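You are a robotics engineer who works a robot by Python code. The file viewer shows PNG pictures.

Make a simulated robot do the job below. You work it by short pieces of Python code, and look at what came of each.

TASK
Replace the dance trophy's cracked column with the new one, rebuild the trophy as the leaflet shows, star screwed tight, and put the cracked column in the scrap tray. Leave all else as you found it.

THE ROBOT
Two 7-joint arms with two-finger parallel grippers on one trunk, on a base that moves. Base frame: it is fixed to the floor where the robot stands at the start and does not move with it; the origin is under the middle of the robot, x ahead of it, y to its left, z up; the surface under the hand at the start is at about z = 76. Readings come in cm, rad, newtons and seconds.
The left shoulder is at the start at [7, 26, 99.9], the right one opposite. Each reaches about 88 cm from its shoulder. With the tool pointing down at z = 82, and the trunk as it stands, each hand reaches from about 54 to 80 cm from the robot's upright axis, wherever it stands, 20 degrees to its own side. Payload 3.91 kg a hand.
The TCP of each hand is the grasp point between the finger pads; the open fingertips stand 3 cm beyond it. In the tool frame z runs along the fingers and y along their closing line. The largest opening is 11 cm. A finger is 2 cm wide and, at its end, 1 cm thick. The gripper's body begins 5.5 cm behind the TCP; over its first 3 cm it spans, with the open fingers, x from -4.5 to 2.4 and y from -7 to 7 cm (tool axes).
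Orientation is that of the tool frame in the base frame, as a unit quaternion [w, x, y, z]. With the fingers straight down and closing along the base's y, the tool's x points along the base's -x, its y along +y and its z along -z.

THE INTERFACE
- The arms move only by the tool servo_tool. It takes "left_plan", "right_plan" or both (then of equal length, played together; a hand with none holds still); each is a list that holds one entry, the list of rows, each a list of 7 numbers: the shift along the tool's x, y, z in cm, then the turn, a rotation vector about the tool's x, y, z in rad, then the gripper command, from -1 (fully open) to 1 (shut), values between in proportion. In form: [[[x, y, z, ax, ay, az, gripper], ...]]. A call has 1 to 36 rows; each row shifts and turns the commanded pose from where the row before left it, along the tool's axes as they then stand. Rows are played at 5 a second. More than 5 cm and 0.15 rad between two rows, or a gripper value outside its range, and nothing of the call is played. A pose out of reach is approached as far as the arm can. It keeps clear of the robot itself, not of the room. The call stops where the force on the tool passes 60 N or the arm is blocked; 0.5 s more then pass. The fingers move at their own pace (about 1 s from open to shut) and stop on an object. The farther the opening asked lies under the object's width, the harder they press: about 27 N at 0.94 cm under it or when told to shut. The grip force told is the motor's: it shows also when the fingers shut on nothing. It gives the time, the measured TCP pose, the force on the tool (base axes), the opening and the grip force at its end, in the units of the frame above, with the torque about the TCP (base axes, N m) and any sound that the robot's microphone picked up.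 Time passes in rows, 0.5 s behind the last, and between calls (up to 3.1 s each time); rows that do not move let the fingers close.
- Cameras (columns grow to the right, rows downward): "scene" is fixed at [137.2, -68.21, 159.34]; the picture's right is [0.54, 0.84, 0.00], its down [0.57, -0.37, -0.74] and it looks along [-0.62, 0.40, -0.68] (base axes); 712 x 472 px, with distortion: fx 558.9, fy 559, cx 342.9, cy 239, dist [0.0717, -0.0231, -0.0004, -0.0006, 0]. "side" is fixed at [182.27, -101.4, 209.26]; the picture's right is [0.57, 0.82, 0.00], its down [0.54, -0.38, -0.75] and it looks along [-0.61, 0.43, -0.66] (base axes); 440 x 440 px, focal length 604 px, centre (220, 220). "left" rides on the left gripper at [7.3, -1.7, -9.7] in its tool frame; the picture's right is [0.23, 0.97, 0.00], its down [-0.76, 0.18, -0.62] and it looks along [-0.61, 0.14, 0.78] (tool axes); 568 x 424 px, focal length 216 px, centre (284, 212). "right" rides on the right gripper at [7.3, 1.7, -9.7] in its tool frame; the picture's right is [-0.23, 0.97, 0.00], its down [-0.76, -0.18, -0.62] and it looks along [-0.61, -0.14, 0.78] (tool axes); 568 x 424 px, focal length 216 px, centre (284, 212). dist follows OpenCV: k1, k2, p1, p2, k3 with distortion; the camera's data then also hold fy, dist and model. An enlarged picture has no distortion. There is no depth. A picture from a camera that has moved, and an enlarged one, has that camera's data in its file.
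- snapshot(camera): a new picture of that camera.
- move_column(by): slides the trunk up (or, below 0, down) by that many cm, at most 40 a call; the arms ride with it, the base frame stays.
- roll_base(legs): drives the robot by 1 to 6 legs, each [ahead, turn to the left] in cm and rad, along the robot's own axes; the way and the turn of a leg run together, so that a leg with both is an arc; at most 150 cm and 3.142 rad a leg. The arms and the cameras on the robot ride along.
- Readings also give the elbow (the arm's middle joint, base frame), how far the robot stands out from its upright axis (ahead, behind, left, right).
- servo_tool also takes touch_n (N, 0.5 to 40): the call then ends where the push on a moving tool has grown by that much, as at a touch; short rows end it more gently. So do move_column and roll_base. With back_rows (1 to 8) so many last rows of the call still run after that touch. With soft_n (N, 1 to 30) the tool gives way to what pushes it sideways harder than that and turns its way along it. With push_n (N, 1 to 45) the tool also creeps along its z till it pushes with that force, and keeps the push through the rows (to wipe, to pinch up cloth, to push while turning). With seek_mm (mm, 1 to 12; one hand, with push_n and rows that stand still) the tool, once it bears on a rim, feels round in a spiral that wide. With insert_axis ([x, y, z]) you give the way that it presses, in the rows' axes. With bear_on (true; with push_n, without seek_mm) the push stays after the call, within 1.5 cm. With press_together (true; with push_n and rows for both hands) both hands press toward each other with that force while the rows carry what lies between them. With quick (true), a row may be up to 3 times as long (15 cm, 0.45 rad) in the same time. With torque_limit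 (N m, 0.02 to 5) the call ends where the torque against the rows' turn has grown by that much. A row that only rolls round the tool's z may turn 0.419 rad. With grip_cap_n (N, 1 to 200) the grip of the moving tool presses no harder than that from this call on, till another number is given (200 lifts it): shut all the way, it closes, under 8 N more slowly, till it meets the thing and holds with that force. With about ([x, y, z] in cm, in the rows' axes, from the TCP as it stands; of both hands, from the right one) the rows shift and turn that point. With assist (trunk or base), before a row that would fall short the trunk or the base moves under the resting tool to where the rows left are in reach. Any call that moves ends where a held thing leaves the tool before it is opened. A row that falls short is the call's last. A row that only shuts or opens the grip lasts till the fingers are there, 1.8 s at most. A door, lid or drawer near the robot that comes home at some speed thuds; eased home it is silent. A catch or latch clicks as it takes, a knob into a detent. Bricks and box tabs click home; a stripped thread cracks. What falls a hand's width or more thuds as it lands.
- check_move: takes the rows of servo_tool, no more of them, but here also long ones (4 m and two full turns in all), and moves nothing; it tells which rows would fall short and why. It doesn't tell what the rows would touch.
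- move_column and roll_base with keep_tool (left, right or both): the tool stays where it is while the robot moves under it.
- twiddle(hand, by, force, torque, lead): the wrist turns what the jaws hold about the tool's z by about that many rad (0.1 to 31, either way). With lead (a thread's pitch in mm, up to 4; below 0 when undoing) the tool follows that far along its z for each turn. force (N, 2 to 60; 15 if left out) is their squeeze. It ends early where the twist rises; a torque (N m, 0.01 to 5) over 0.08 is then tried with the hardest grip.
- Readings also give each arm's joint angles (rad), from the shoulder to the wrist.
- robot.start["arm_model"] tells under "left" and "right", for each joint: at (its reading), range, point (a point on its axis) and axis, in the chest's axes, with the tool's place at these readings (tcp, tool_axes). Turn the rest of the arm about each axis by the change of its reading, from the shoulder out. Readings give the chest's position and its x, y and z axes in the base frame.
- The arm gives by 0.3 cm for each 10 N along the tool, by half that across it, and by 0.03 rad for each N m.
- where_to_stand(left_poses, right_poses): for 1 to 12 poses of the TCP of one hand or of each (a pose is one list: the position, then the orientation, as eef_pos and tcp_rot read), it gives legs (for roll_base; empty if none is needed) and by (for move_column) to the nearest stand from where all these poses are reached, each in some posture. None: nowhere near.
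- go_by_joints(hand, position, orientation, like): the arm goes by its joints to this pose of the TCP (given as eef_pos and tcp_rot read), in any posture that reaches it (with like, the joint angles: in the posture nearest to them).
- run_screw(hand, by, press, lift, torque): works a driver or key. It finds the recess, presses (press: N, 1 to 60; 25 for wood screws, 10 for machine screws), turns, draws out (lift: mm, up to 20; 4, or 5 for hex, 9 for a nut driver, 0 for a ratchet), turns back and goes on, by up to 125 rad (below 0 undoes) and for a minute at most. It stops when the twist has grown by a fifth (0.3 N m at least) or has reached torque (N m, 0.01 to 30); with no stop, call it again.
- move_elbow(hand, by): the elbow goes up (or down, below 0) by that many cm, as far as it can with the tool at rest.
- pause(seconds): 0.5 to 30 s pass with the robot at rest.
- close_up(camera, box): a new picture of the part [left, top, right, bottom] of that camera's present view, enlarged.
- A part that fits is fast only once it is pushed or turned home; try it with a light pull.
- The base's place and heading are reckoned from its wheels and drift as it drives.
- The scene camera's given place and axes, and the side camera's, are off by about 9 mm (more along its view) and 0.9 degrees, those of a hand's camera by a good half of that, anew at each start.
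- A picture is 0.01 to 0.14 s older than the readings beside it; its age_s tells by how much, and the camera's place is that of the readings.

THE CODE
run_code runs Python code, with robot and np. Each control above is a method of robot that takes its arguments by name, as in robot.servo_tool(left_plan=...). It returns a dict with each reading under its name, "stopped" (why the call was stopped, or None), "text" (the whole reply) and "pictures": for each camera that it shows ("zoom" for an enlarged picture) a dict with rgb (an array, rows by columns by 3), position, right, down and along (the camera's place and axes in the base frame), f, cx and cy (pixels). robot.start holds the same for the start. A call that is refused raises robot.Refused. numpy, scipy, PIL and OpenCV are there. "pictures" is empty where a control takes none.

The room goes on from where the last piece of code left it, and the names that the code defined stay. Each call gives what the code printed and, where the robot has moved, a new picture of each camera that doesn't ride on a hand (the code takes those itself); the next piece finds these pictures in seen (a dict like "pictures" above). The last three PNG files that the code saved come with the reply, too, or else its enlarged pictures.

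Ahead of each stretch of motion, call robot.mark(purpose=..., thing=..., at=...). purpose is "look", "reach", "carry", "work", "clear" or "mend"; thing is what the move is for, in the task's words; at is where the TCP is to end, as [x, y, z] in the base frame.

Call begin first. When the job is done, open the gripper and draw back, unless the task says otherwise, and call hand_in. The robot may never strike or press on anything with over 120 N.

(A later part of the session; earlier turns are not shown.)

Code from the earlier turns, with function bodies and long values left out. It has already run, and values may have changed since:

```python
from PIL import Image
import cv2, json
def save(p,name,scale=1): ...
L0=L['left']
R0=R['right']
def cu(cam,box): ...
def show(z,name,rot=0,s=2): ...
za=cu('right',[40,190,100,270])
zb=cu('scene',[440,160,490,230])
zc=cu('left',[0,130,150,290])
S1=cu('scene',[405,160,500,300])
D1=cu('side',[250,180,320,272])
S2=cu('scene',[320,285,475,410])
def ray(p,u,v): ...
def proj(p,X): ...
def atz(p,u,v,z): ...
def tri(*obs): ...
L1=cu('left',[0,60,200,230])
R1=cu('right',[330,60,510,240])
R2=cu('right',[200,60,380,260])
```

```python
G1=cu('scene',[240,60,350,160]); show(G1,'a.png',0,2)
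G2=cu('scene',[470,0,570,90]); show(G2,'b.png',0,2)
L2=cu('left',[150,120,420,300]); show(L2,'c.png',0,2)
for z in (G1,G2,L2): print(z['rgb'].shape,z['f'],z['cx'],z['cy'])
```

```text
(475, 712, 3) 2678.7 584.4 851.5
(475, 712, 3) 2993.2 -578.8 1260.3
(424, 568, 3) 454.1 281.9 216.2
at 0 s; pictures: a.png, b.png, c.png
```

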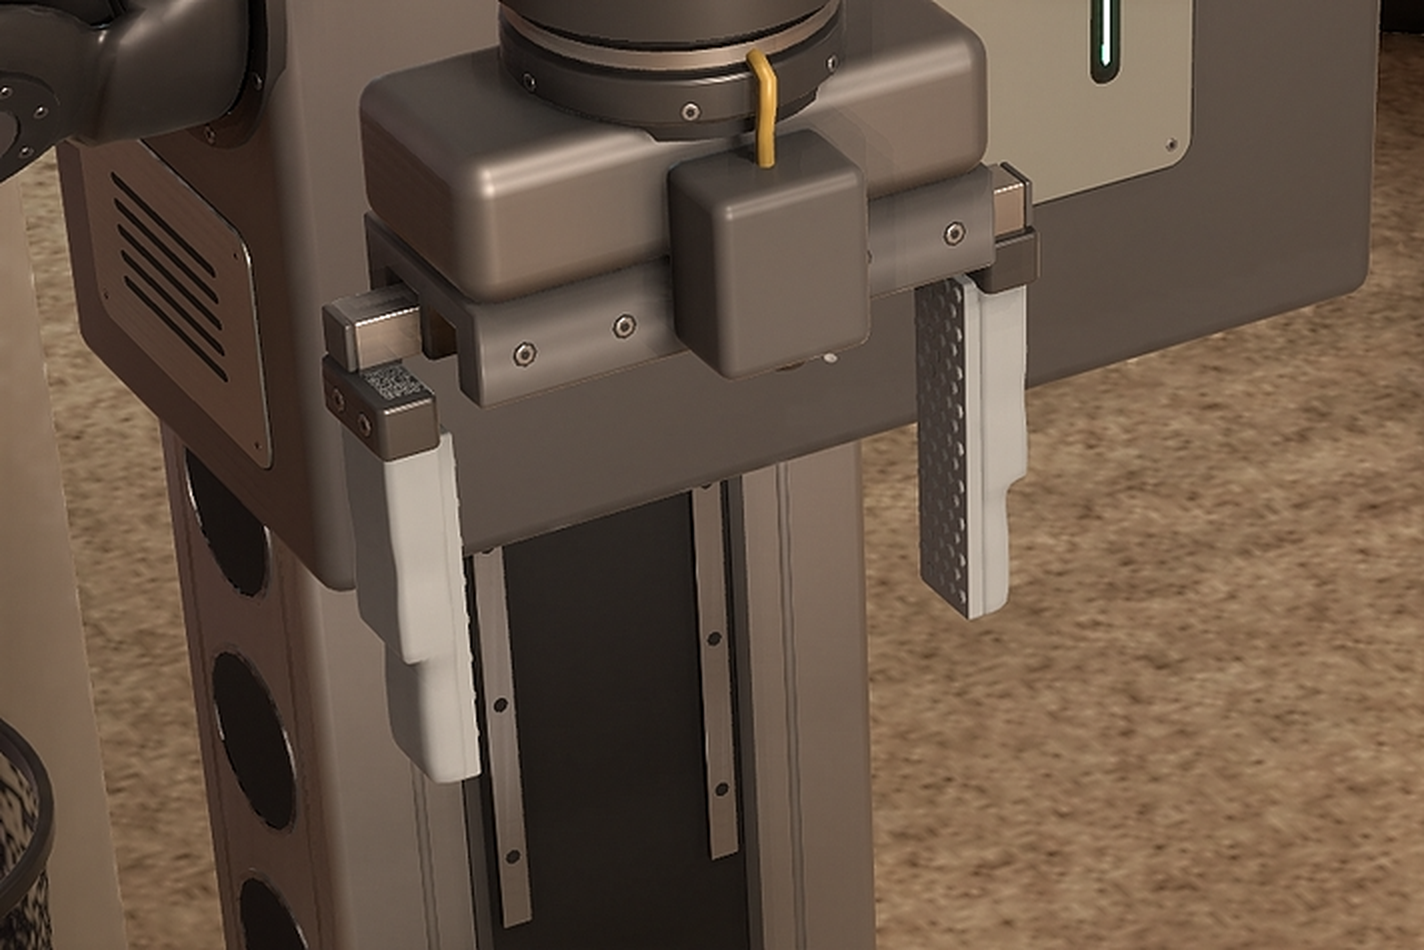

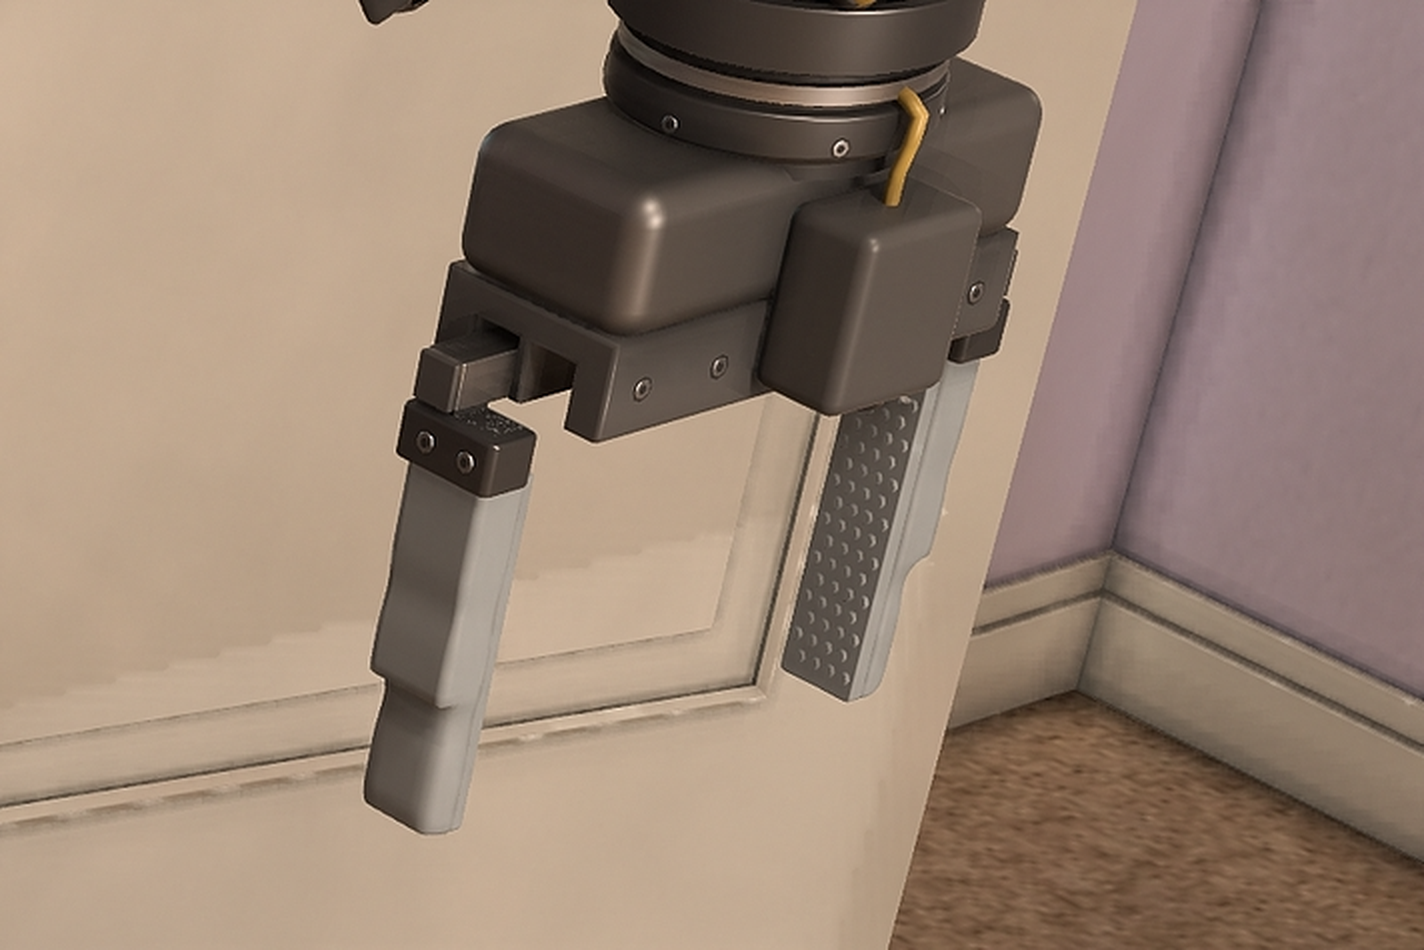

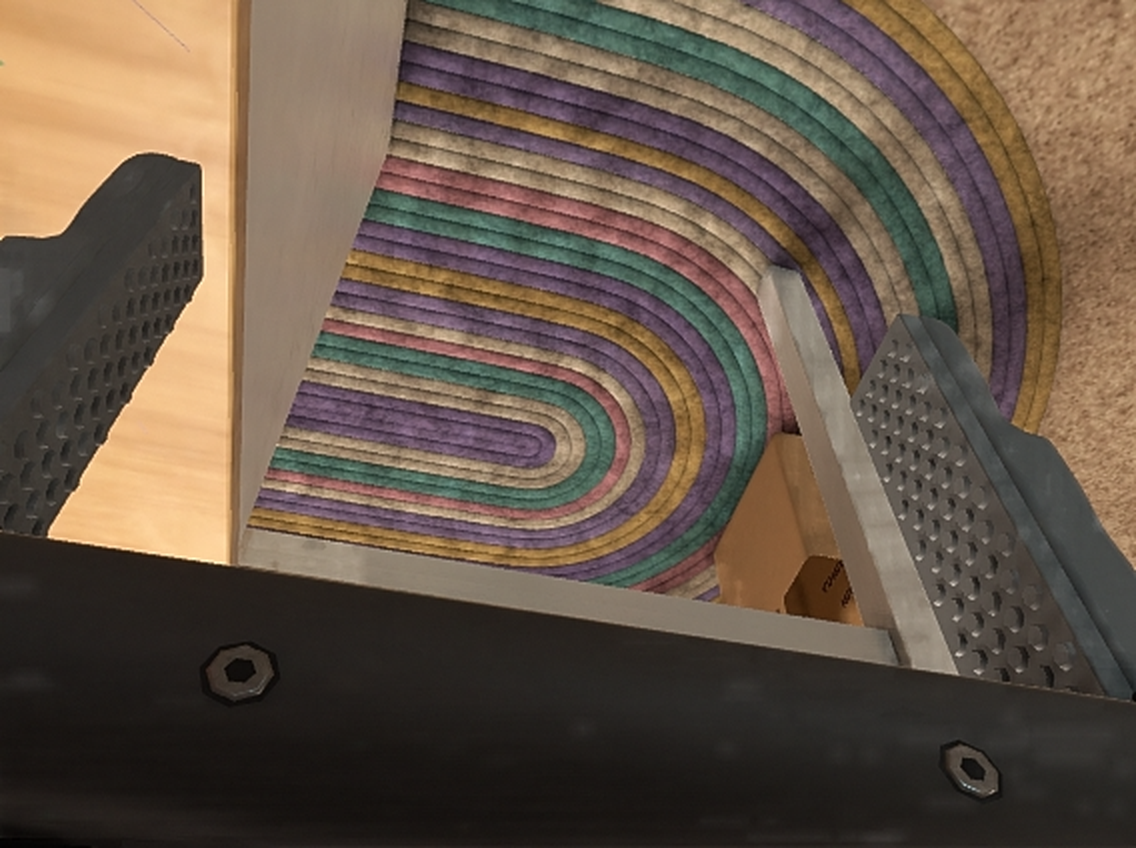

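```python
from scipy.spatial.transform import Rotation as Rot
from scipy.optimize import least_squares
def q2R(q): return Rot.from_quat([q[1],q[2],q[3],q[0]]).as_matrix()
def R2q(R):
    q=Rot.from_matrix(R).as_quat(); return [q[3],q[0],q[1],q[2]]
st=robot.start
def pose(r,h): return np.array(r[h+'_eef_pos'],float),q2R(r[h+'_tcp_rot'])
PL0=pose(st,'left');PR0=pose(st,'right')
OBS=[] # (cam,pic,name,u,v,sigma_px)
def add(cam,pic,d,s=2,sig=0.7):
    for k,(u,v) in d.items(): OBS.append((cam,pic,k,u/s,v/s,sig))
add('scene',S1,dict(t_pb=(478,404),t_or=(433,398),t_ps=(361,456),t_bl=(454,498),t_gr=(660,465),t_pk=(886,509),t_rd=(501,927),t_ye=(349,355),t_pks=(239,348),A=(456,637),B=(680,857),C=(961,721),t_A=(445,717),t_B=(668,937),t_C=(942,800)))
add('side',D1,dict(t_pb=(202,367),t_or=(159,363),t_ps=(90,422),t_bl=(180,459),t_pk=(592,452),t_rd=(224,850),t_ye=(78,324),A=(176,590),B=(380,776),C=(640,643),t_A=(171,667),t_B=(376,852),t_C=(632,718)))
add('left',L1,dict(t_pb=(616,122),t_or=(571,76),t_ps=(448,84),t_bl=(523,205),t_gr=(749,320),t_rd=(354,547),t_te=(10,391),A=(317,428),D=(645,492),t_A=(388,392),t_D=(692,456)))
add('right',R1,dict(t_pb=(657,284),t_or=(630,262),t_ps=(515,318),t_bl=(541,394),t_gr=(714,409),t_pk=(807,508),t_rd=(278,740),t_te=(66,710),t_ye=(618,170),t_pks=(535,117),A=(388,642),B=(377,817)))
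add('scene',S2,dict(t_rd=(894,89),t_te=(477,137),t_pk2=(206,332),t_bl2=(164,596),t_B=(1082,100)))
add('right',R2,dict(t_te=(667,639),t_pk2=(510,692),t_bl2=(458,779),t_rd=(858,665)))
# tool marks: (cam,pic,toolpose,opening,kind,sx,sy,u,v)
TM=[]
def addt(cam,pic,P,op,lst,s=2):
    for kind,sx,sy,u,v in lst: TM.append((cam,pic,P,op,kind,sx,sy,u/s,v/s))
addt('scene',G1,PR0,11,[('tip',-1,1,971,619),('tip',1,1,921,579),('tip',-1,-1,481,773)])
addt('scene',G2,PL0,11,[('tip',-1,1,849,701),('tip',1,1,782,668),('tip',-1,-1,461,828)])
addt('left',L2,PL0,11,[('tip',1,-1,201,164),('tip',-1,-1,203,276),('tip',1,1,901,314),('tip',-1,1,851,402)])
addt('right',R2,PR0,11,[('tip',1,-1,208,520),('tip',-1,-1,258,611),('tip',1,1,918,365),('tip',-1,1,916,480)])
addt('left',L0,PL0,11,[('s2',1,-1,242,516),('s1',1,-1,413,538),('s1',1,1,762,584),('s2',1,1,883,601)])
addt('right',R0,PR0,11,[('s2',1,-1,258,594),('s1',1,-1,385,575),('s1',1,1,746,521),('s2',1,1,921,494)])
CAMS=['scene','side','left','right']
def corr(p,c):
    M=np.array([p['right'],p['down'],p['along']],float).T
    M2=M@Rot.from_rotvec(c[:3]).as_matrix()
    q=dict(p); q['right'],q['down'],q['along']=M2.T; q['position']=np.array(p['position'])+M@c[3:6]
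    return q
def BA(verbose=True):
    global CC,PTS,ZT,TG
    names=sorted({o[2] for o in OBS})
    x0=[np.zeros(24),[76.0],[1,0,3,2.3,2.5,4.5,-6.5]]
    for n in names:
        ob=[(o[1],o[3],o[4]) for o in OBS if o[2]==n]
        X=atz(*ob[0],76) if (n.startswith('t_') or len(ob)<2) else tri(*ob)[0]
        x0.append(X)
    x0=np.concatenate(x0)
    def f(x,det=False):
        cc={c:x[6*i:6*i+6] for i,c in enumerate(CAMS)}; zt=x[24]; g=x[25:32]
        P={n:x[32+3*i:35+3*i] for i,n in enumerate(names)}
        r=[];lab=[];cache={}
        def cp(cam,pic):
            if id(pic) not in cache: cache[id(pic)]=corr(pic,cc[cam])
            return cache[id(pic)]
        for cam,pic,n,u,v,sg in OBS:
            r+=list((proj(cp(cam,pic),P[n])-[u,v])/sg);lab+=[(cam,n)]*2
        for cam,pic,(tp,tR),op,kind,sx,sy,u,v in TM:
            if kind=='tip': X=[sx*g[0],sy*(op/2+g[1]),g[2]]
            else: X=[g[3],sy*(g[4] if kind=='s1' else g[5]),g[6]]
            r+=list((proj(cp(cam,pic),tp+tR@np.array(X))-[u,v])/(1.5 if cam in('scene','side') else 0.8));lab+=[(cam,kind,sx,sy)]*2
        for n in names:
            if n.startswith('t_'): r.append((P[n][2]-zt)/0.03);lab.append(n)
        for c in CAMS:
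            k=1 if c in('scene','side') else 0.6
            r+=list(cc[c][:3]/(0.011*k))+list(cc[c][3:]/(np.array([.55,.55,.9])*k));lab+=[c]*6
        r+=[(g[0]-1)/0.1,g[1]/0.1,(g[2]-3)/0.1,(g[3]-2.3)/.3,(zt-76)/1];lab+=['g']*5
        return (np.array(r),lab,cc,P,zt,g) if det else np.array(r)
    s=least_squares(f,x0,loss='soft_l1',f_scale=2)
    r,lab,CC,PTS,ZT,TG=f(s.x,True)
    if verbose:
        print('rms',np.sqrt(np.mean(r**2)).round(2),'zt',ZT.round(2),'g',TG.round(2))
        for c in CAMS: print(c,np.degrees(CC[c][:3]).round(2),CC[c][3:].round(2))
        print([(l,round(v,1)) for l,v in zip(lab,r) if abs(v)>2.2])
    return s
s=BA()
np.set_printoptions(precision=2,suppress=True,linewidth=150)
for n in PTS: print(n,PTS[n])
```

```text
rms 0.43 zt 75.92 g [ 0.95  0.09  3.02  2.29  2.53  4.61 -6.36]
scene [ 0.48  0.2  -0.58] [-1.07 -0.23 -0.71]
side [0.93 0.01 0.29] [ 0.15  0.01 -0.08]
left [-0.42  0.03 -0.05] [-0.18 -0.15 -0.01]
right [0.36 0.46 0.29] [-0.28  0.31 -0.08]
[]
A [ 74.15 -10.85  79.5 ]
B [ 84.83 -10.95  79.48]
C [84.9   0.03 79.34]
D [74.53 -0.37 78.86]
t_A [ 74.11 -10.85  75.96]
t_B [ 84.8  -10.77  75.92]
t_C [84.92  0.06 75.92]
t_D [74.31 -0.11 75.92]
t_bl [65.94 -4.11 75.92]
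t_bl2 [ 85.36 -39.28  75.92]
t_gr [68.25  2.87 75.91]
t_or [61.45 -1.55 75.92]
t_pb [62.51 -0.42 75.92]
t_pk [73.96  7.85 75.91]
t_pk2 [ 79.17 -34.33  75.92]
t_pks [55.7  -5.63 75.92]
t_ps [62.58 -5.48 75.92]
t_rd [ 81.86 -14.72  75.91]
t_te [ 77.43 -24.98  75.92]
t_ye [58.06 -2.58 75.92]
at 0 s; pictures: none, as the robot has not moved
```

```python
def C_(cam,p): return corr(p,CC[cam])
zbc=C_('scene',zb); print(zb['f'],zb['rgb'].shape)
k=1.6
# star points in zb (mid-thickness)
ax=np.array([79.5,-5.45])
def at_x(p,u,v,x):
    o,d=ray(p,u,v); return o+d*(x-o[0])/d[0]
for n,(u,v) in dict(top=(624,78),rightw=(731,129),leftw=(475,233),leftfoot=(493,372),rightfoot=(651,308)).items():
    print(n,at_x(zbc,u/k,v/k,79.5))
Z3=cu('left',[0,200,70,290]); show(Z3,'a.png',0,2)
Z4=cu('side',[268,182,304,228]); show(Z4,'b.png',0,2)
Z5=cu('scene',[432,200,490,280]); show(Z5,'c.png',0,2)
```

```text
3801.2 (475, 712, 3)
top [ 79.5   -5.33 102.52]
rightw [ 79.5   -2.48 100.45]
leftw [ 79.5   -8.15 100.46]
leftfoot [79.5  -7.12 97.16]
rightfoot [79.5  -3.54 97.1 ]
at 0 s; pictures: a.png, b.png, c.png
```

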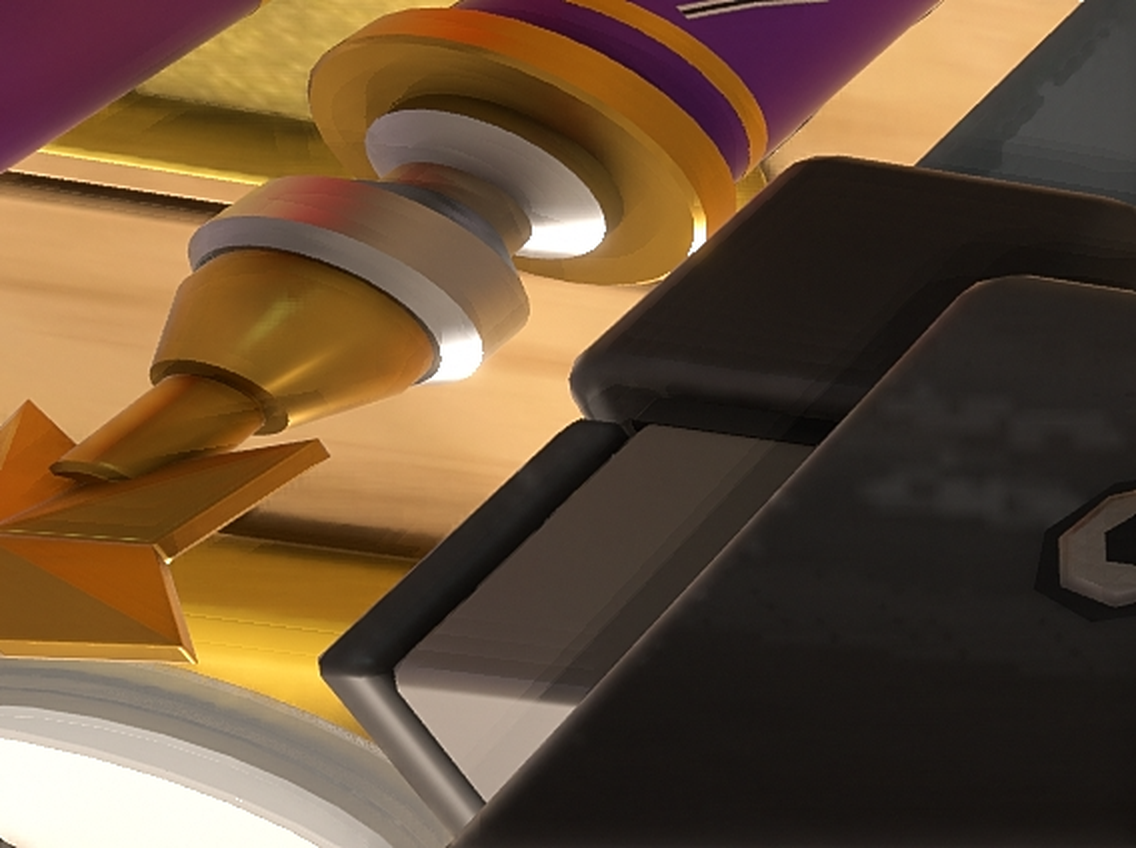

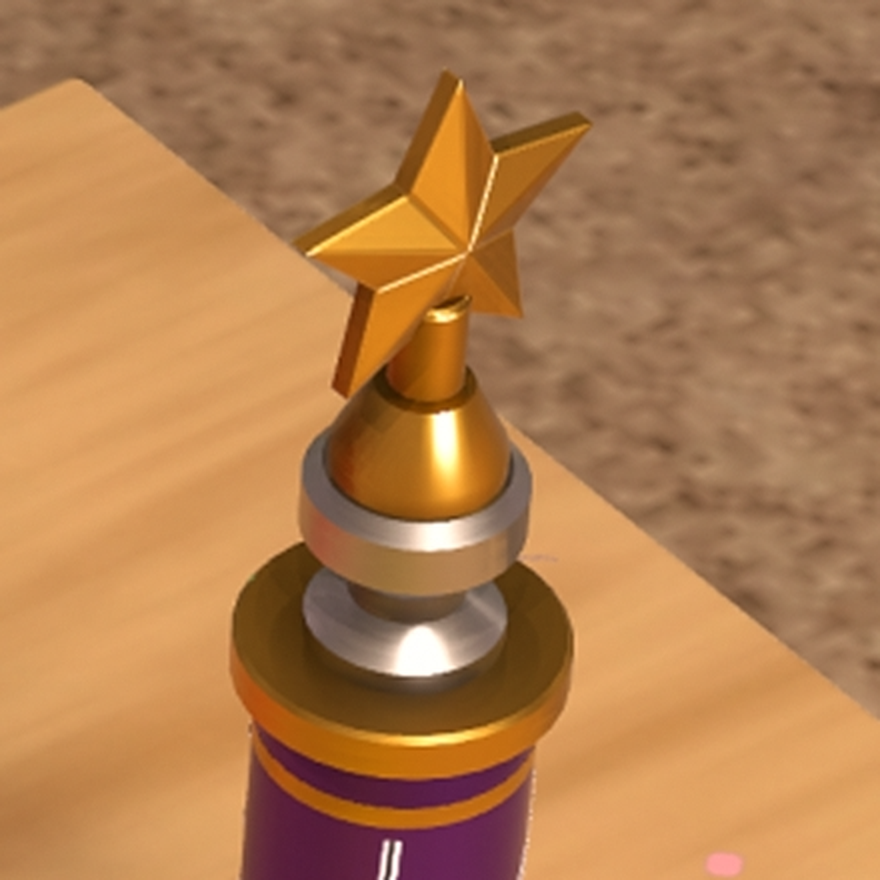

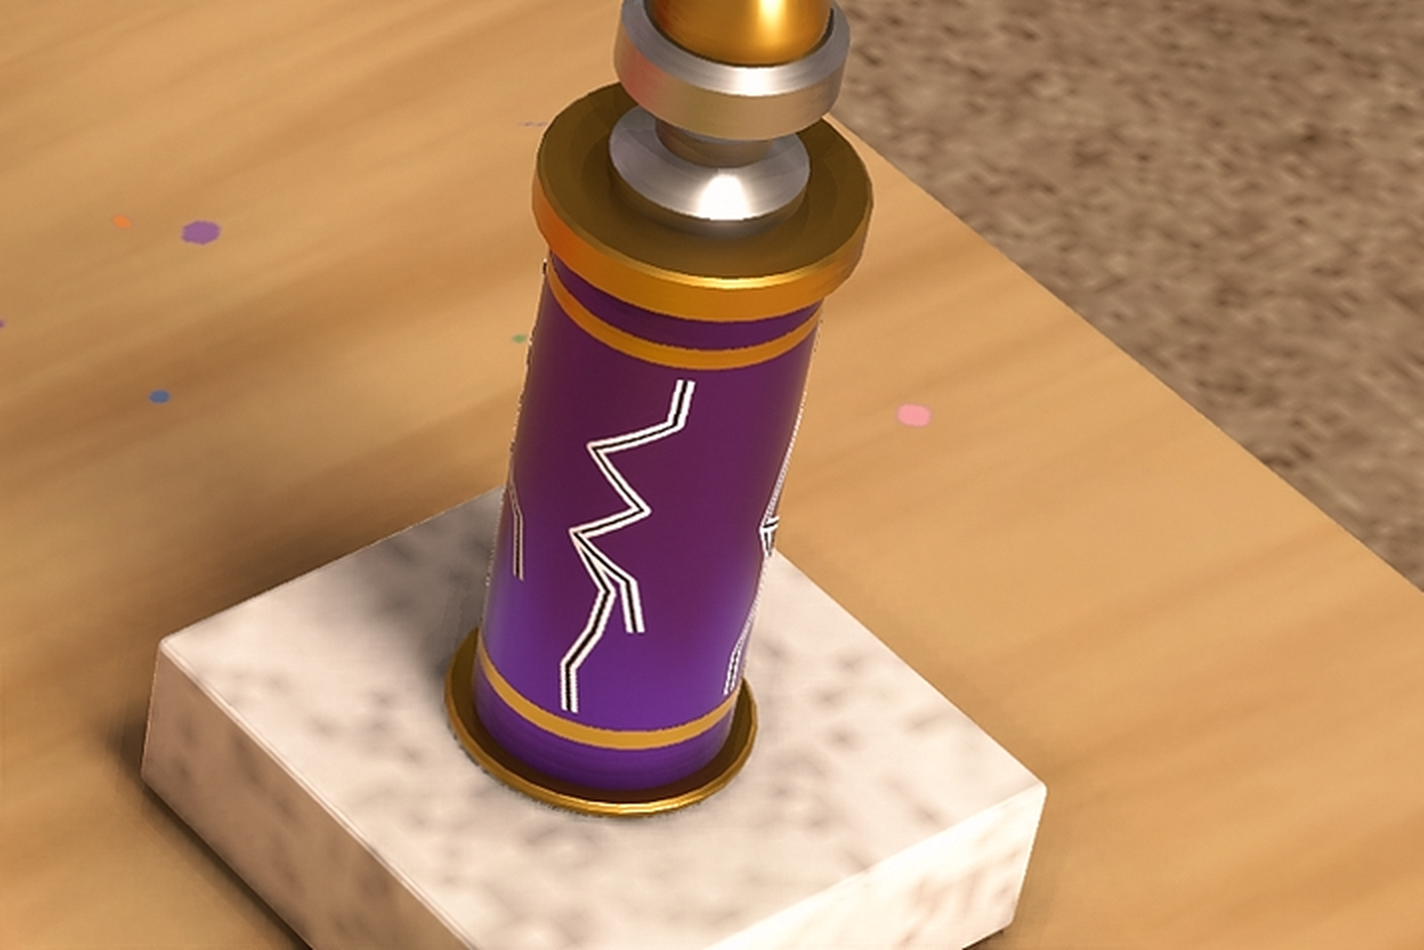

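```python
def fitcirc(views,x0,fix=()):
    # views: list of (pic, pts, scale); x0=(x,y,z,r)
    x0=np.array(x0,float); free=[i for i in range(4) if i not in fix]
    def f(v):
        x=x0.copy();x[free]=v;r=[]
        for p,pts,s in views:
            for u,w in pts:
                X=atz(p,u/s,w/s,x[2]); r.append(np.hypot(*(X[:2]-x[:2]))-x[3])
        return r
    s=least_squares(f,x0[free]);x=x0.copy();x[free]=s.x
    return x,np.abs(s.fun).max().round(3)
def overlay(p,circs=(),pts=(),name='o.png',s=2,rot=0,lines=()):
    im=cv2.resize(p['rgb'].astype(np.uint8),None,fx=s,fy=s,interpolation=cv2.INTER_CUBIC)
    t=np.linspace(0,2*np.pi,49)
    for c in circs:
        X=np.c_[c[0]+c[3]*np.cos(t),c[1]+c[3]*np.sin(t),np.full(len(t),c[2])]
        for uv in proj(p,X)*s: cv2.circle(im,(int(round(uv[0]-.5)),int(round(uv[1]-.5))),1,(0,255,0),-1)
    for X in pts:
        uv=proj(p,X)*s; cv2.drawMarker(im,(int(uv[0]),int(uv[1])),(0,255,255),cv2.MARKER_CROSS,12,1)
    for a,b in lines:
        a=proj(p,a)*s;b=proj(p,b)*s; cv2.line(im,(int(a[0]),int(a[1])),(int(b[0]),int(b[1])),(0,255,255),1)
    im=Image.fromarray(im)
    if rot: im=im.rotate(rot,expand=True)
    im.save(name)
Z3c=C_('left',Z3);Z5c=C_('scene',Z5);Z4c=C_('side',Z4);S2c=C_('scene',S2);L1c=C_('left',L1)
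capTop=fitcirc([(Z5c,[(538,160),(560,115),(610,85),(872,195),(845,135),(850,243),(780,279),(700,281),(600,250),(550,205)],2),(Z3c,[(308,95),(330,55),(400,35),(500,58),(600,110),(680,185),(700,240),(680,270),(620,284),(540,272),(330,140)],2)],[79.5,-5.4,90,2.4])
print('cap top',capTop)
print('riser foot top',fitcirc([(Z5c,[(610,145),(620,118),(809,170),(795,200),(720,219),(650,200),(620,173),(800,140)],2),(Z3c,[(367,140),(385,117),(440,110),(520,135),(590,190),(606,230),(590,252),(550,258),(375,165)],2)],[79.5,-5.4,91,1.5]))
A0=capTop[0][:2]
for n,pts,z,r in [('cap bottom',[(545,240),(600,291),(680,317),(760,320),(830,296)],89,2.5),
  ('washer top',[(448,690),(470,750),(530,793),(620,810),(700,791),(748,745),(757,715)],79.7,2.5),
  ('col bottom',[(485,735),(540,775),(610,789),(680,779),(725,745)],79.7,2.1),
  ('riser band top',[(620,20),(650,68),(700,90),(760,96),(820,80),(848,45)],93,1.7),
  ('riser band bot',[(617,75),(650,115),(700,135),(760,138),(820,117)],92,1.7)]:
    print(n,fitcirc([(Z5c,pts,2)],[*A0,z,r],fix=(0,1)))
for n,pts,z,r in [('cone bottom',[(468,440),(490,475),(560,494),(615,482),(637,452)],94,1.3),('cone top',[(521,365),(535,385),(570,395),(600,390),(613,372)],96,.7),('stem top',[(578,303),(595,309),(613,301),(617,293)],98,.5)]:
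    print(n,fitcirc([(zbc,pts,1.6)],[*A0,z,r],fix=(0,1)))
print('star peak',at_x(zbc,622/1.6,247/1.6,79.5),at_x(zbc,622/1.6,247/1.6,80.1),at_x(zbc,622/1.6,247/1.6,80.3))
# new column
for zb_ in (76.1,76.3,76.5):
    b=fitcirc([(S2c,[(607,510),(625,545),(660,565),(705,571),(750,562),(780,538)],2)],[87,-24,zb_,2.1],fix=(2,))
    t=fitcirc([(S2c,[(633,195),(650,150),(725,118),(800,145),(834,200),(810,250),(735,272),(665,250)],2)],[*b[0][:2],86,2.1],fix=(0,1))
    print(b,t)
print(fitcirc([(S2c,[(607,510),(625,545),(660,565),(705,571),(750,562),(780,538)],2),(L1c,[(60,608),(100,614),(140,636),(163,665),(160,685)],2)],[87,-24,76.3,2.1]))
print('inner',fitcirc([(S2c,[(643,195),(658,155),(725,126),(794,151),(824,200),(803,245),(735,264),(672,244)],2)],t[0],fix=(2,)))
```

```text
cap top (array([79.58, -5.5 , 91.59,  2.63]), np.float64(0.093))
riser foot top (array([79.59, -5.47, 92.04,  1.59]), np.float64(0.031))
cap bottom (array([79.58, -5.5 , 90.86,  2.71]), np.float64(0.04))
washer top (array([79.58, -5.5 , 79.75,  2.64]), np.float64(0.089))
col bottom (array([79.58, -5.5 , 79.87,  2.28]), np.float64(0.066))
riser band top (array([79.58, -5.5 , 94.71,  1.79]), np.float64(0.043))
riser band bot (array([79.58, -5.5 , 85.85,  9.04]), np.float64(0.778))
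cone bottom (array([79.58, -5.5 , 95.05,  1.46]), np.float64(0.055))
cone top (array([79.58, -5.5 , 96.68,  0.79]), np.float64(0.059))
stem top (array([79.58, -5.5 , 94.57,  4.98]), np.float64(0.356))
star peak [79.5  -4.57 98.79] [80.1  -5.24 99.43] [80.3  -5.47 99.64]
(array([ 89.76, -27.01,  76.1 ,   2.26]), np.float64(0.064)) (array([ 89.76, -27.01,  87.09,   2.23]), np.float64(0.054))
(array([ 89.87, -27.11,  76.3 ,   2.26]), np.float64(0.064)) (array([ 89.87, -27.11,  87.26,   2.23]), np.float64(0.054))
(array([ 89.99, -27.21,  76.5 ,   2.25]), np.float64(0.064)) (array([ 89.99, -27.21,  87.43,   2.22]), np.float64(0.054))
(array([ 88.5 , -25.57,  74.96,   3.14]), np.float64(1.4))
inner (array([ 90.01, -27.2 ,  87.43,   2.  ]), np.float64(0.037))
at 0 s; pictures: none, as the robot has not moved
```

```python
R0c=C_('right',R0);L0c=C_('left',L0);R2c=C_('right',R2);S1c=C_('scene',S1)
print('edge',[atz(R0c,u/2,v/2,ZT) for u,v in [(0,296),(460,165),(800,76),(1120,0)]])
print('corner',atz(S1c,542/2,100/2,ZT),atz(L0c,418/2,12/2,ZT),atz(L0c,412/2,480/2,ZT))
T1=cu('scene',[215,170,385,290]);show(T1,'a.png',0,2)
T2=cu('side',[70,130,260,290]);show(T2,'b.png',0,2)
T3=cu('right',[255,70,325,105]);show(T3,'c.png',180,2)
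print([atz(R2c,u/2,v/2,79.5) for u,v in [(335,195),(830,65),(840,435),(440,517)]])
print('leaflet',[atz(R2c,u/2,v/2,ZT) for u,v in [(130,298),(384,621)]],atz(R0c,100/2,430/2,ZT))
```

```text
edge [array([ 48.86, -80.08,  75.92]), array([ 48.69, -34.14,  75.92]), array([49.06, -8.26, 75.92]), array([49.77, 12.23, 75.92])]
corner [49.69 12.69 75.92] [49.71 13.14 75.92] [97.17 13.05 75.92]
[array([ 51.52, -33.74,  79.5 ]), array([ 51.54, -16.09,  79.5 ]), array([ 65.32, -16.17,  79.5 ]), array([ 65.21, -33.97,  79.5 ])]
leaflet [array([ 53.9 , -44.51,  75.92]), array([ 72.61, -39.69,  75.92])] [ 64.27 -85.12  75.92]
at 0 s; pictures: a.png, b.png, c.png
```

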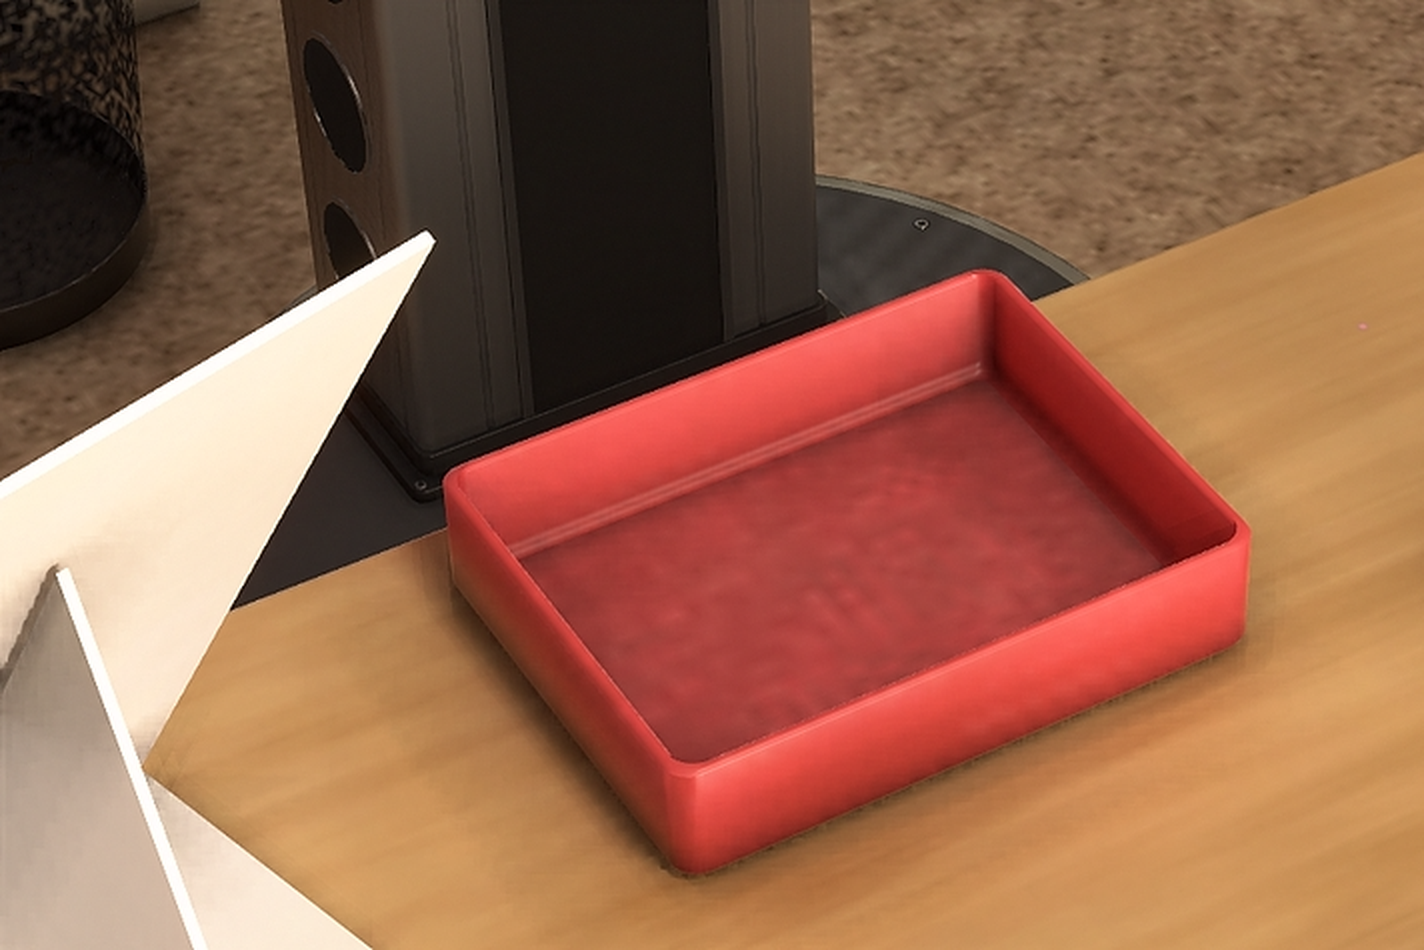

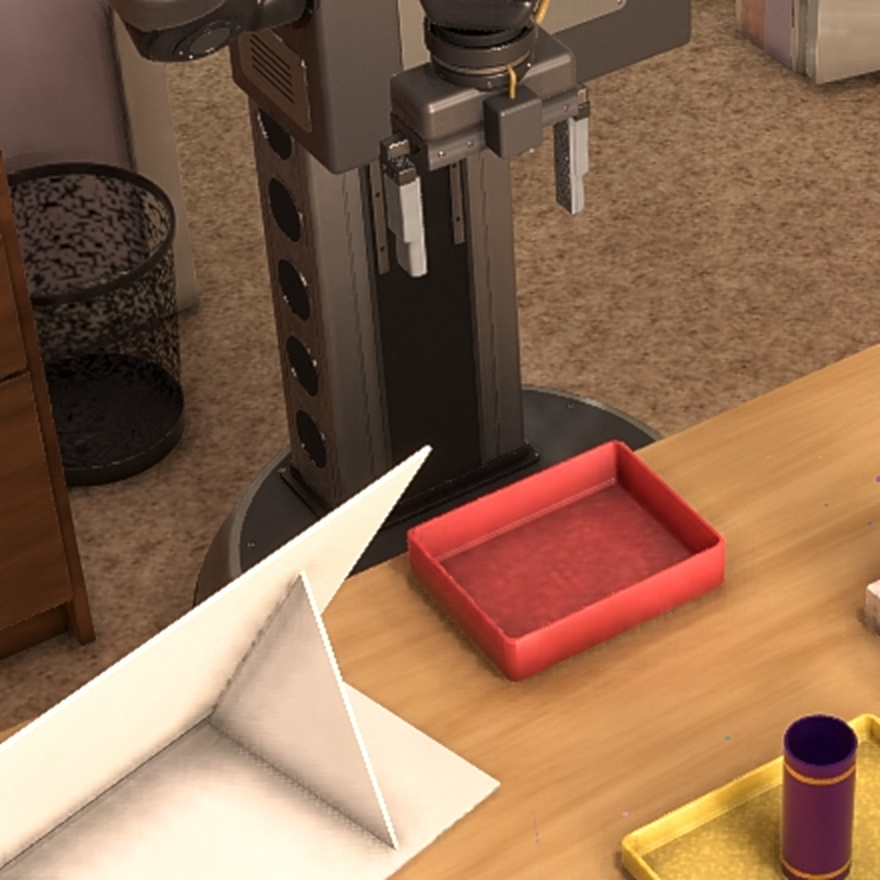

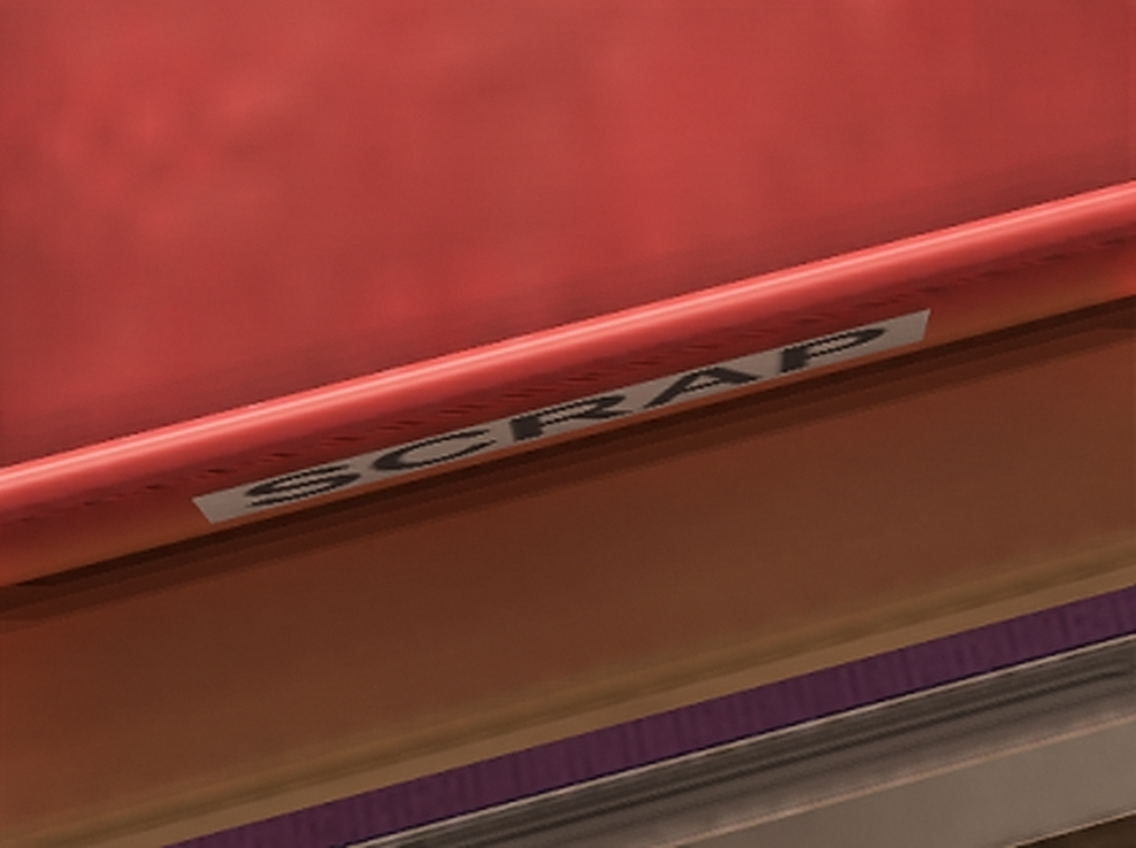

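```python
print('cabinet foot',[atz(R0c,u/2,v/2,0) for u,v in [(300,190),(500,127),(700,75)]])
AM=robot.start['arm_model']
def fk(h,q,full=False):
    m=AM[h];R=np.eye(3);t=np.zeros(3);pts=[];axs=[]
    for i in range(7):
        a=np.array(m['axis'][i]);a=a/np.linalg.norm(a);p=np.array(m['point'][i])
        pts.append(R@p+t);axs.append(R@a)
        Ri=Rot.from_rotvec(a*(q[i]-m['at'][i])).as_matrix()
        t=t+R@(p-Ri@p);R=R@Ri
    P=R@np.array(m['tcp'])+t;Rt=R@np.array(m['tool_axes']).T
    return (P,Rt,np.array(pts),np.array(axs)) if full else (P,Rt)
def ik(h,P,R,q0,w=0.02):
    rg=np.array(AM[h]['range']);q0=np.clip(q0,rg[:,0]+1e-3,rg[:,1]-1e-3)
    def f(q):
        p,r=fk(h,q);return np.r_[p-P,30*Rot.from_matrix(r@R.T).as_rotvec(),w*(q-q0)]
    def J(q):
        p,r,pts,axs=fk(h,q,True)
        return np.vstack([np.cross(axs,p-pts).T,30*axs.T,w*np.eye(7)])
    s=least_squares(f,q0,jac=J,bounds=(rg[:,0],rg[:,1]),max_nfev=60)
    return s.x,np.linalg.norm(s.fun[:6])
def Rz(a): return Rot.from_rotvec([0,0,a]).as_matrix()
RD=np.diag([-1.,1,-1])
def Rdown(yaw=0,tilt=0):
    # yaw about base z (0: camera toward the robot); tilt: fingers lean away from the camera side
    return Rz(yaw)@Rot.from_rotvec([0,-tilt,0]).as_matrix()@RD
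print(Rdown(0,0.7))
qL=np.array(st['left_joint angles']);qR=np.array(st['right_joint angles'])
tests=[('left','star',[79.6,-5.5,100.5],Rdown(-np.pi/2)),('left','starup',[79.6,-5.5,108],Rdown(-np.pi/2)),
('right','hold',[75,-9,82],Rdown(0.8,0.8)),('right','hold0',[74.5,-5.5,82],Rdown(0,0.8)),('right','hold90',[79.5,-10,82],Rdown(1.57,0.8)),
('right','riser',[79.6,-5.5,95],Rdown(0)),('right','colup',[79.6,-5.5,110],Rdown(0)),('right','park',[70,-16,79],Rdown(0)),('right','scrap',[60,-25,88],Rdown(0)),('right','new',[89.9,-27.1,88],Rdown(0))]
for bx in (14,17):
  for cz in (100,108,116,124):
    out=[]
    for h,n,P,R in tests:
        q,e=ik(h,np.array(P)-[bx,0,cz],R,qL if h=='left' else qR)
        out.append(f"{n}:{e:.1f}")
    print(bx,cz,out)
print(robot.where_to_stand(left_poses=[list(P)+R2q(R) for h,n,P,R in tests if h=='left'],right_poses=[list(P)+R2q(R) for h,n,P,R in tests if h=='right' and n not in('hold90','hold0')])['text'])
```

```text
cabinet foot [array([ 50.61, -90.47,   0.  ]), array([ 49.63, -40.25,   0.  ]), array([50.57,  3.27,  0.  ])]
[[-0.76  0.    0.64]
 [ 0.    1.    0.  ]
 [-0.64  0.   -0.76]]
14 100 ['star:4.3', 'starup:6.4', 'hold:0.0', 'hold0:2.9', 'hold90:0.0', 'riser:0.7', 'colup:5.6', 'park:0.0', 'scrap:0.0', 'new:4.7']
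14 108 ['star:2.7', 'starup:4.2', 'hold:0.0', 'hold0:1.3', 'hold90:0.0', 'riser:0.0', 'colup:2.7', 'park:0.0', 'scrap:0.0', 'new:3.7']
14 116 ['star:2.0', 'starup:2.7', 'hold:0.0', 'hold0:0.0', 'hold90:0.0', 'riser:0.0', 'colup:0.5', 'park:0.0', 'scrap:0.0', 'new:3.4']
14 124 ['star:1.9', 'starup:1.9', 'hold:0.0', 'hold0:0.0', 'hold90:0.0', 'riser:0.0', 'colup:0.0', 'park:0.0', 'scrap:0.0', 'new:4.0']
17 100 ['star:2.5', 'starup:4.6', 'hold:0.0', 'hold0:5.0', 'hold90:0.0', 'riser:0.0', 'colup:3.9', 'park:0.0', 'scrap:1.1', 'new:2.6']
17 108 ['star:1.1', 'starup:2.4', 'hold:0.0', 'hold0:3.3', 'hold90:0.0', 'riser:0.0', 'colup:0.9', 'park:0.0', 'scrap:1.5', 'new:1.5']
17 116 ['star:0.5', 'starup:1.0', 'hold:0.0', 'hold0:0.4', 'hold90:0.0', 'riser:0.0', 'colup:0.0', 'park:0.0', 'scrap:0.8', 'new:1.2']
17 124 ['star:0.5', 'starup:0.5', 'hold:0.0', 'hold0:0.0', 'hold90:0.0', 'riser:0.0', 'colup:0.0', 'park:0.0', 'scrap:0.0', 'new:1.7']
legs: None
by: None
at 0 s; pictures: scene, side
```

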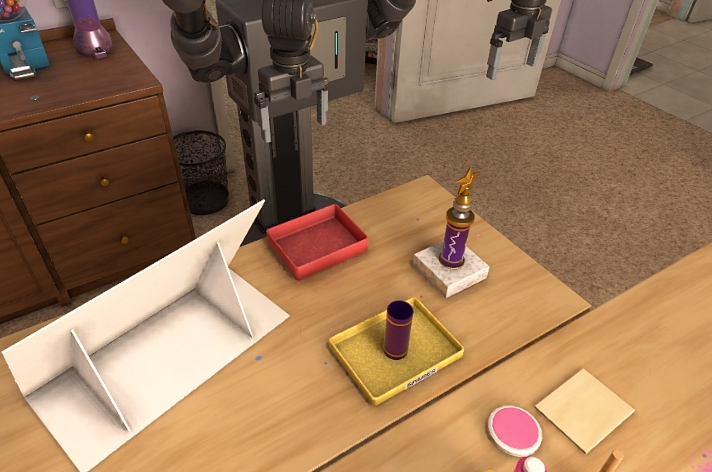

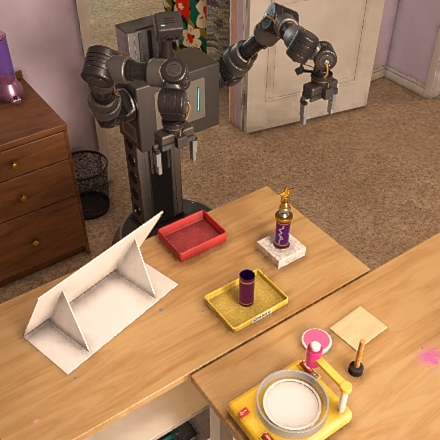

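```python
T1c=C_('scene',T1);T2c=C_('side',T2)
print('leaflet corner',tri((T1c,216,116),(T2c,215,223)))
o,d=ray(T1c,216,116)
n=np.cross(np.array([64.27,-85.12,0])-[53.9,-44.51,0],[0,0,1]);e=np.array([10.37,-40.61,0]);e/=np.linalg.norm(e)
t=((np.array([53.9,-44.51,0])-o)@e)/(d@e);print(o+d*t)
def toch(P,R,b):
    bx,by,ps,cz=b;M=Rz(ps);return M.T@(np.array(P)-[bx,by,cz]),M.T@R
T=0.4
tests=[('left','star',[79.6,-5.5,100.3],Rdown(-np.pi/2)),('left','starup',[79.6,-5.5,108],Rdown(-np.pi/2)),
('right','hold',[76,-9,82.5],Rdown(0.785,0.82)),
('right','riser',[78.5,-6,95],Rdown(0.4,T)),('right','colup',[78.5,-6,109],Rdown(0.4,T)),('right','park',[71,-19,79],Rdown(0.4,T)),('right','park2',[67,-8,79],Rdown(0.4,T)),('right','scrap',[58,-25,88],Rdown(0.4,T)),('right','scrap2',[58,-25,88],Rdown(0,T)),('right','new',[88.8,-27.1,87],Rdown(0,T)),('right','newup',[88.8,-27.1,97],Rdown(0,T))]
for b in [(18.4,-1,-0.1,110),(18.4,-1,-0.1,116),(18.4,-1.3,-0.14,116)]:
    print(b)
    for h,n,P,R in tests:
        q,e=ik(h,*toch(P,R,b),qL if h=='left' else qR)
        print('  ',n,round(e,2),q,(Rz(b[2])@fk(h,q,True)[2][3]+[b[0],b[1],b[3]]))
```

```text
leaflet corner (array([ 68.  , -40.31, 102.05]), [0.04, 0.04])
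[ 68.86 -40.69 102.74]
(18.4, -1, -0.1, 110)
   star 0.0 [ 2.13 -0.22 -2.3   0.98 -1.14  0.92  1.3 ] [ 58.74  10.55 127.53]
   starup 0.0 [ 2.29 -0.29 -2.53  0.93 -0.94  1.22  1.38] [ 55.17   8.83 131.55]
   hold 0.0 [ 1.54  0.45 -1.87  1.84 -0.49 -0.43  1.84] [ 56.52 -44.82 107.99]
   riser 0.0 [ 2.02  0.04 -1.98  1.52 -0.98  0.12  2.61] [ 57.44 -29.89 125.28]
   colup 0.0 [ 2.25  0.02 -1.94  1.37 -1.08  0.43  2.53] [ 52.94 -28.45 133.02]
   park 0.0 [ 1.72  0.41 -2.05  1.92 -0.9  -0.34  2.51] [ 56.92 -43.66 114.  ]
   park2 0.0 [ 1.78  0.08 -2.1   1.95 -0.92 -0.38  2.87] [ 59.97 -31.77 116.26]
   scrap 0.0 [ 2.07  0.59 -2.16  2.51 -0.96 -0.36  2.85] [ 50.38 -49.46 124.14]
   scrap2 5.03 [ 2.26  0.47 -2.57  2.45 -0.6  -0.39  3.  ] [ 49.23 -46.01 130.04]
   new 0.0 [ 1.87  0.22 -2.26  1.19 -0.83  0.17  2.54] [ 58.32 -37.23 119.16]
   newup 0.0 [ 2.03  0.21 -2.24  1.16 -0.94  0.32  2.52] [ 56.46 -36.53 125.01]
(18.4, -1, -0.1, 116)
   star 0.0 [ 2.04 -0.19 -2.28  1.06 -1.07  0.77  1.38] [ 60.59  11.56 130.71]
   starup 0.0 [ 2.17 -0.24 -2.35  0.97 -1.1   0.98  1.31] [ 57.95  10.16 134.56]
   hold 0.0 [ 1.39  0.44 -1.87  1.75 -0.39 -0.45  1.68] [ 55.95 -44.51 108.73]
   riser 0.0 [ 1.88  0.05 -1.97  1.52 -0.98 -0.    2.58] [ 59.13 -30.17 126.56]
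   colup 0.0 [ 2.19  0.03 -2.    1.47 -0.98  0.32  2.61] [ 54.47 -29.04 136.84]
   park 0.0 [ 1.61  0.39 -2.11  1.84 -0.79 -0.41  2.42] [ 57.45 -42.99 115.76]
   park2 0.0 [ 1.58  0.11 -2.06  1.86 -0.94 -0.49  2.74] [ 60.36 -32.73 115.  ]
   scrap 0.0 [ 1.82  0.61 -2.1   2.45 -1.02 -0.53  2.77] [ 52.47 -50.27 122.63]
   scrap2 4.19 [ 2.06  0.44 -2.57  2.41 -0.59 -0.58  3.  ] [ 53.23 -45.38 130.  ]
   new 0.0 [ 1.76  0.21 -2.28  1.15 -0.76  0.11  2.53] [ 59.19 -36.93 121.16]
   newup 0.0 [ 1.94  0.22 -2.25  1.19 -0.88  0.23  2.54] [ 57.62 -37.16 127.59]
(18.4, -1.3, -0.14, 116)
   star 0.0 [ 2.07 -0.12 -2.3   1.17 -1.    0.75  1.46] [ 61.46  12.17 132.01]
   starup 0.0 [ 2.18 -0.15 -2.32  1.07 -1.1   0.92  1.35] [ 59.03  11.12 135.58]
   hold 0.0 [ 1.42  0.37 -1.92  1.71 -0.36 -0.42  1.71] [ 55.55 -43.96 109.58]
   riser 0.0 [ 1.88 -0.01 -1.97  1.46 -0.97  0.02  2.55] [ 58.16 -29.76 126.41]
   colup 0.0 [ 2.17 -0.03 -1.98  1.41 -0.99  0.33  2.58] [ 53.77 -28.63 136.3 ]
   park 0.0 [ 1.57  0.35 -2.05  1.79 -0.83 -0.4   2.38] [ 56.39 -43.37 114.6 ]
   park2 0.0 [ 1.57  0.07 -2.04  1.81 -0.95 -0.48  2.7 ] [ 59.3  -33.03 114.57]
   scrap 0.0 [ 1.81  0.57 -2.07  2.41 -1.03 -0.51  2.75] [ 51.65 -50.48 122.34]
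   scrap2 4.14 [ 2.06  0.37 -2.57  2.38 -0.56 -0.55  3.  ] [ 52.55 -44.6  130.66]
   new 0.0 [ 1.75  0.14 -2.28  1.08 -0.76  0.15  2.52] [ 58.48 -36.18 120.63]
   newup 0.0 [ 1.9   0.16 -2.2   1.11 -0.91  0.24  2.49] [ 57.1  -36.66 126.64]
at 0 s; pictures: none, as the robot has not moved
```

```python
def rep(r,keys=None):
    global last
    last=r
    print('stopped:',r['stopped'],'t',r['clock'],'chest',r['chest position'])
    for h in ('left','right'):
        if keys and h not in keys: continue
        P,R=pose(r,h)
        yaw=np.arctan2(-R[0,1],R[1,1]); tilt=np.arccos(np.clip(-R[2,2],-1,1))
        print(h,P,'yaw %.3f tilt %.3f'%(yaw,tilt),'F',r[h+'_wrist_force'],'T',r[h+'_wrist_torque'],'op',r[h+'_opening'],r[h+'_finger_force'],'q',np.array(r[h+'_joint angles']),'elb',r[h+'_elbow'])
robot.mark(purpose='reach',thing='the trophy',at=[58,25.5,124])
r=robot.move_column(by=17); rep(r); print(r['text'])
R3=cu('right',[0,100,260,330]); show(R3,'a.png',180)
L3=robot.snapshot(camera='left')['pictures']['left']; show(L3,'b.png')
```

```text
stopped: None t 2.7 chest [0.13, -0.08, 116.76]
left [ 58.04  25.49 124.05] yaw 0.002 tilt 0.002 F [-0.8, -0.2, 0.9] T [0.02, 0.01, -0.05] op 11.02 0.0 q [ 2.46  0.11 -2.55  1.07 -1.46  1.13  2.12] elb [32.71, 28.5, 144.65]
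right [ 52.82 -26.19 122.78] yaw -0.002 tilt 0.002 F [-0.7, 0.6, -0.1] T [0.01, 0.05, 0.0] op 10.98 0.1 q [ 2.53  0.33 -2.29  1.43 -1.46  0.92  2.38] elb [29.67, -36.07, 145.68]
clock: 2.7
left_eef_pos: [58.04, 25.49, 124.05]
left_tcp_rot: [-0.001, -0.001, 1.0, 0.0]
left_wrist_force: [-0.8, -0.2, 0.9]
left_wrist_torque: [0.02, 0.01, -0.05]
left_opening: 11.02
left_finger_force: 0.0
left_joint angles: [2.463, 0.112, -2.548, 1.073, -1.464, 1.133, 2.119]
left_elbow: [32.71, 28.5, 144.65]
right_eef_pos: [52.82, -26.19, 122.78]
right_tcp_rot: [-0.001, 0.001, 1.0, 0.0]
right_wrist_force: [-0.7, 0.6, -0.1]
right_wrist_torque: [0.01, 0.05, 0.0]
right_opening: 10.98
right_finger_force: 0.1
right_joint angles: [2.531, 0.33, -2.286, 1.429, -1.464, 0.915, 2.379]
right_elbow: [29.67, -36.07, 145.68]
trunk travel left (down, up): [-67.9, 26.1]
robot x, y, heading: [-0.08, -0.22, 0.001]
stands out: [63.3, 28.4, 36.3, 44.3]
chest position: [0.13, -0.08, 116.76]
chest axes: [[1.0, 0.0, -0.0005], [0.0, 1.0, 0.0002], [0.0005, -0.0002, 1.0]]
at 3 s; pictures: scene, side, a.png, b.png
```

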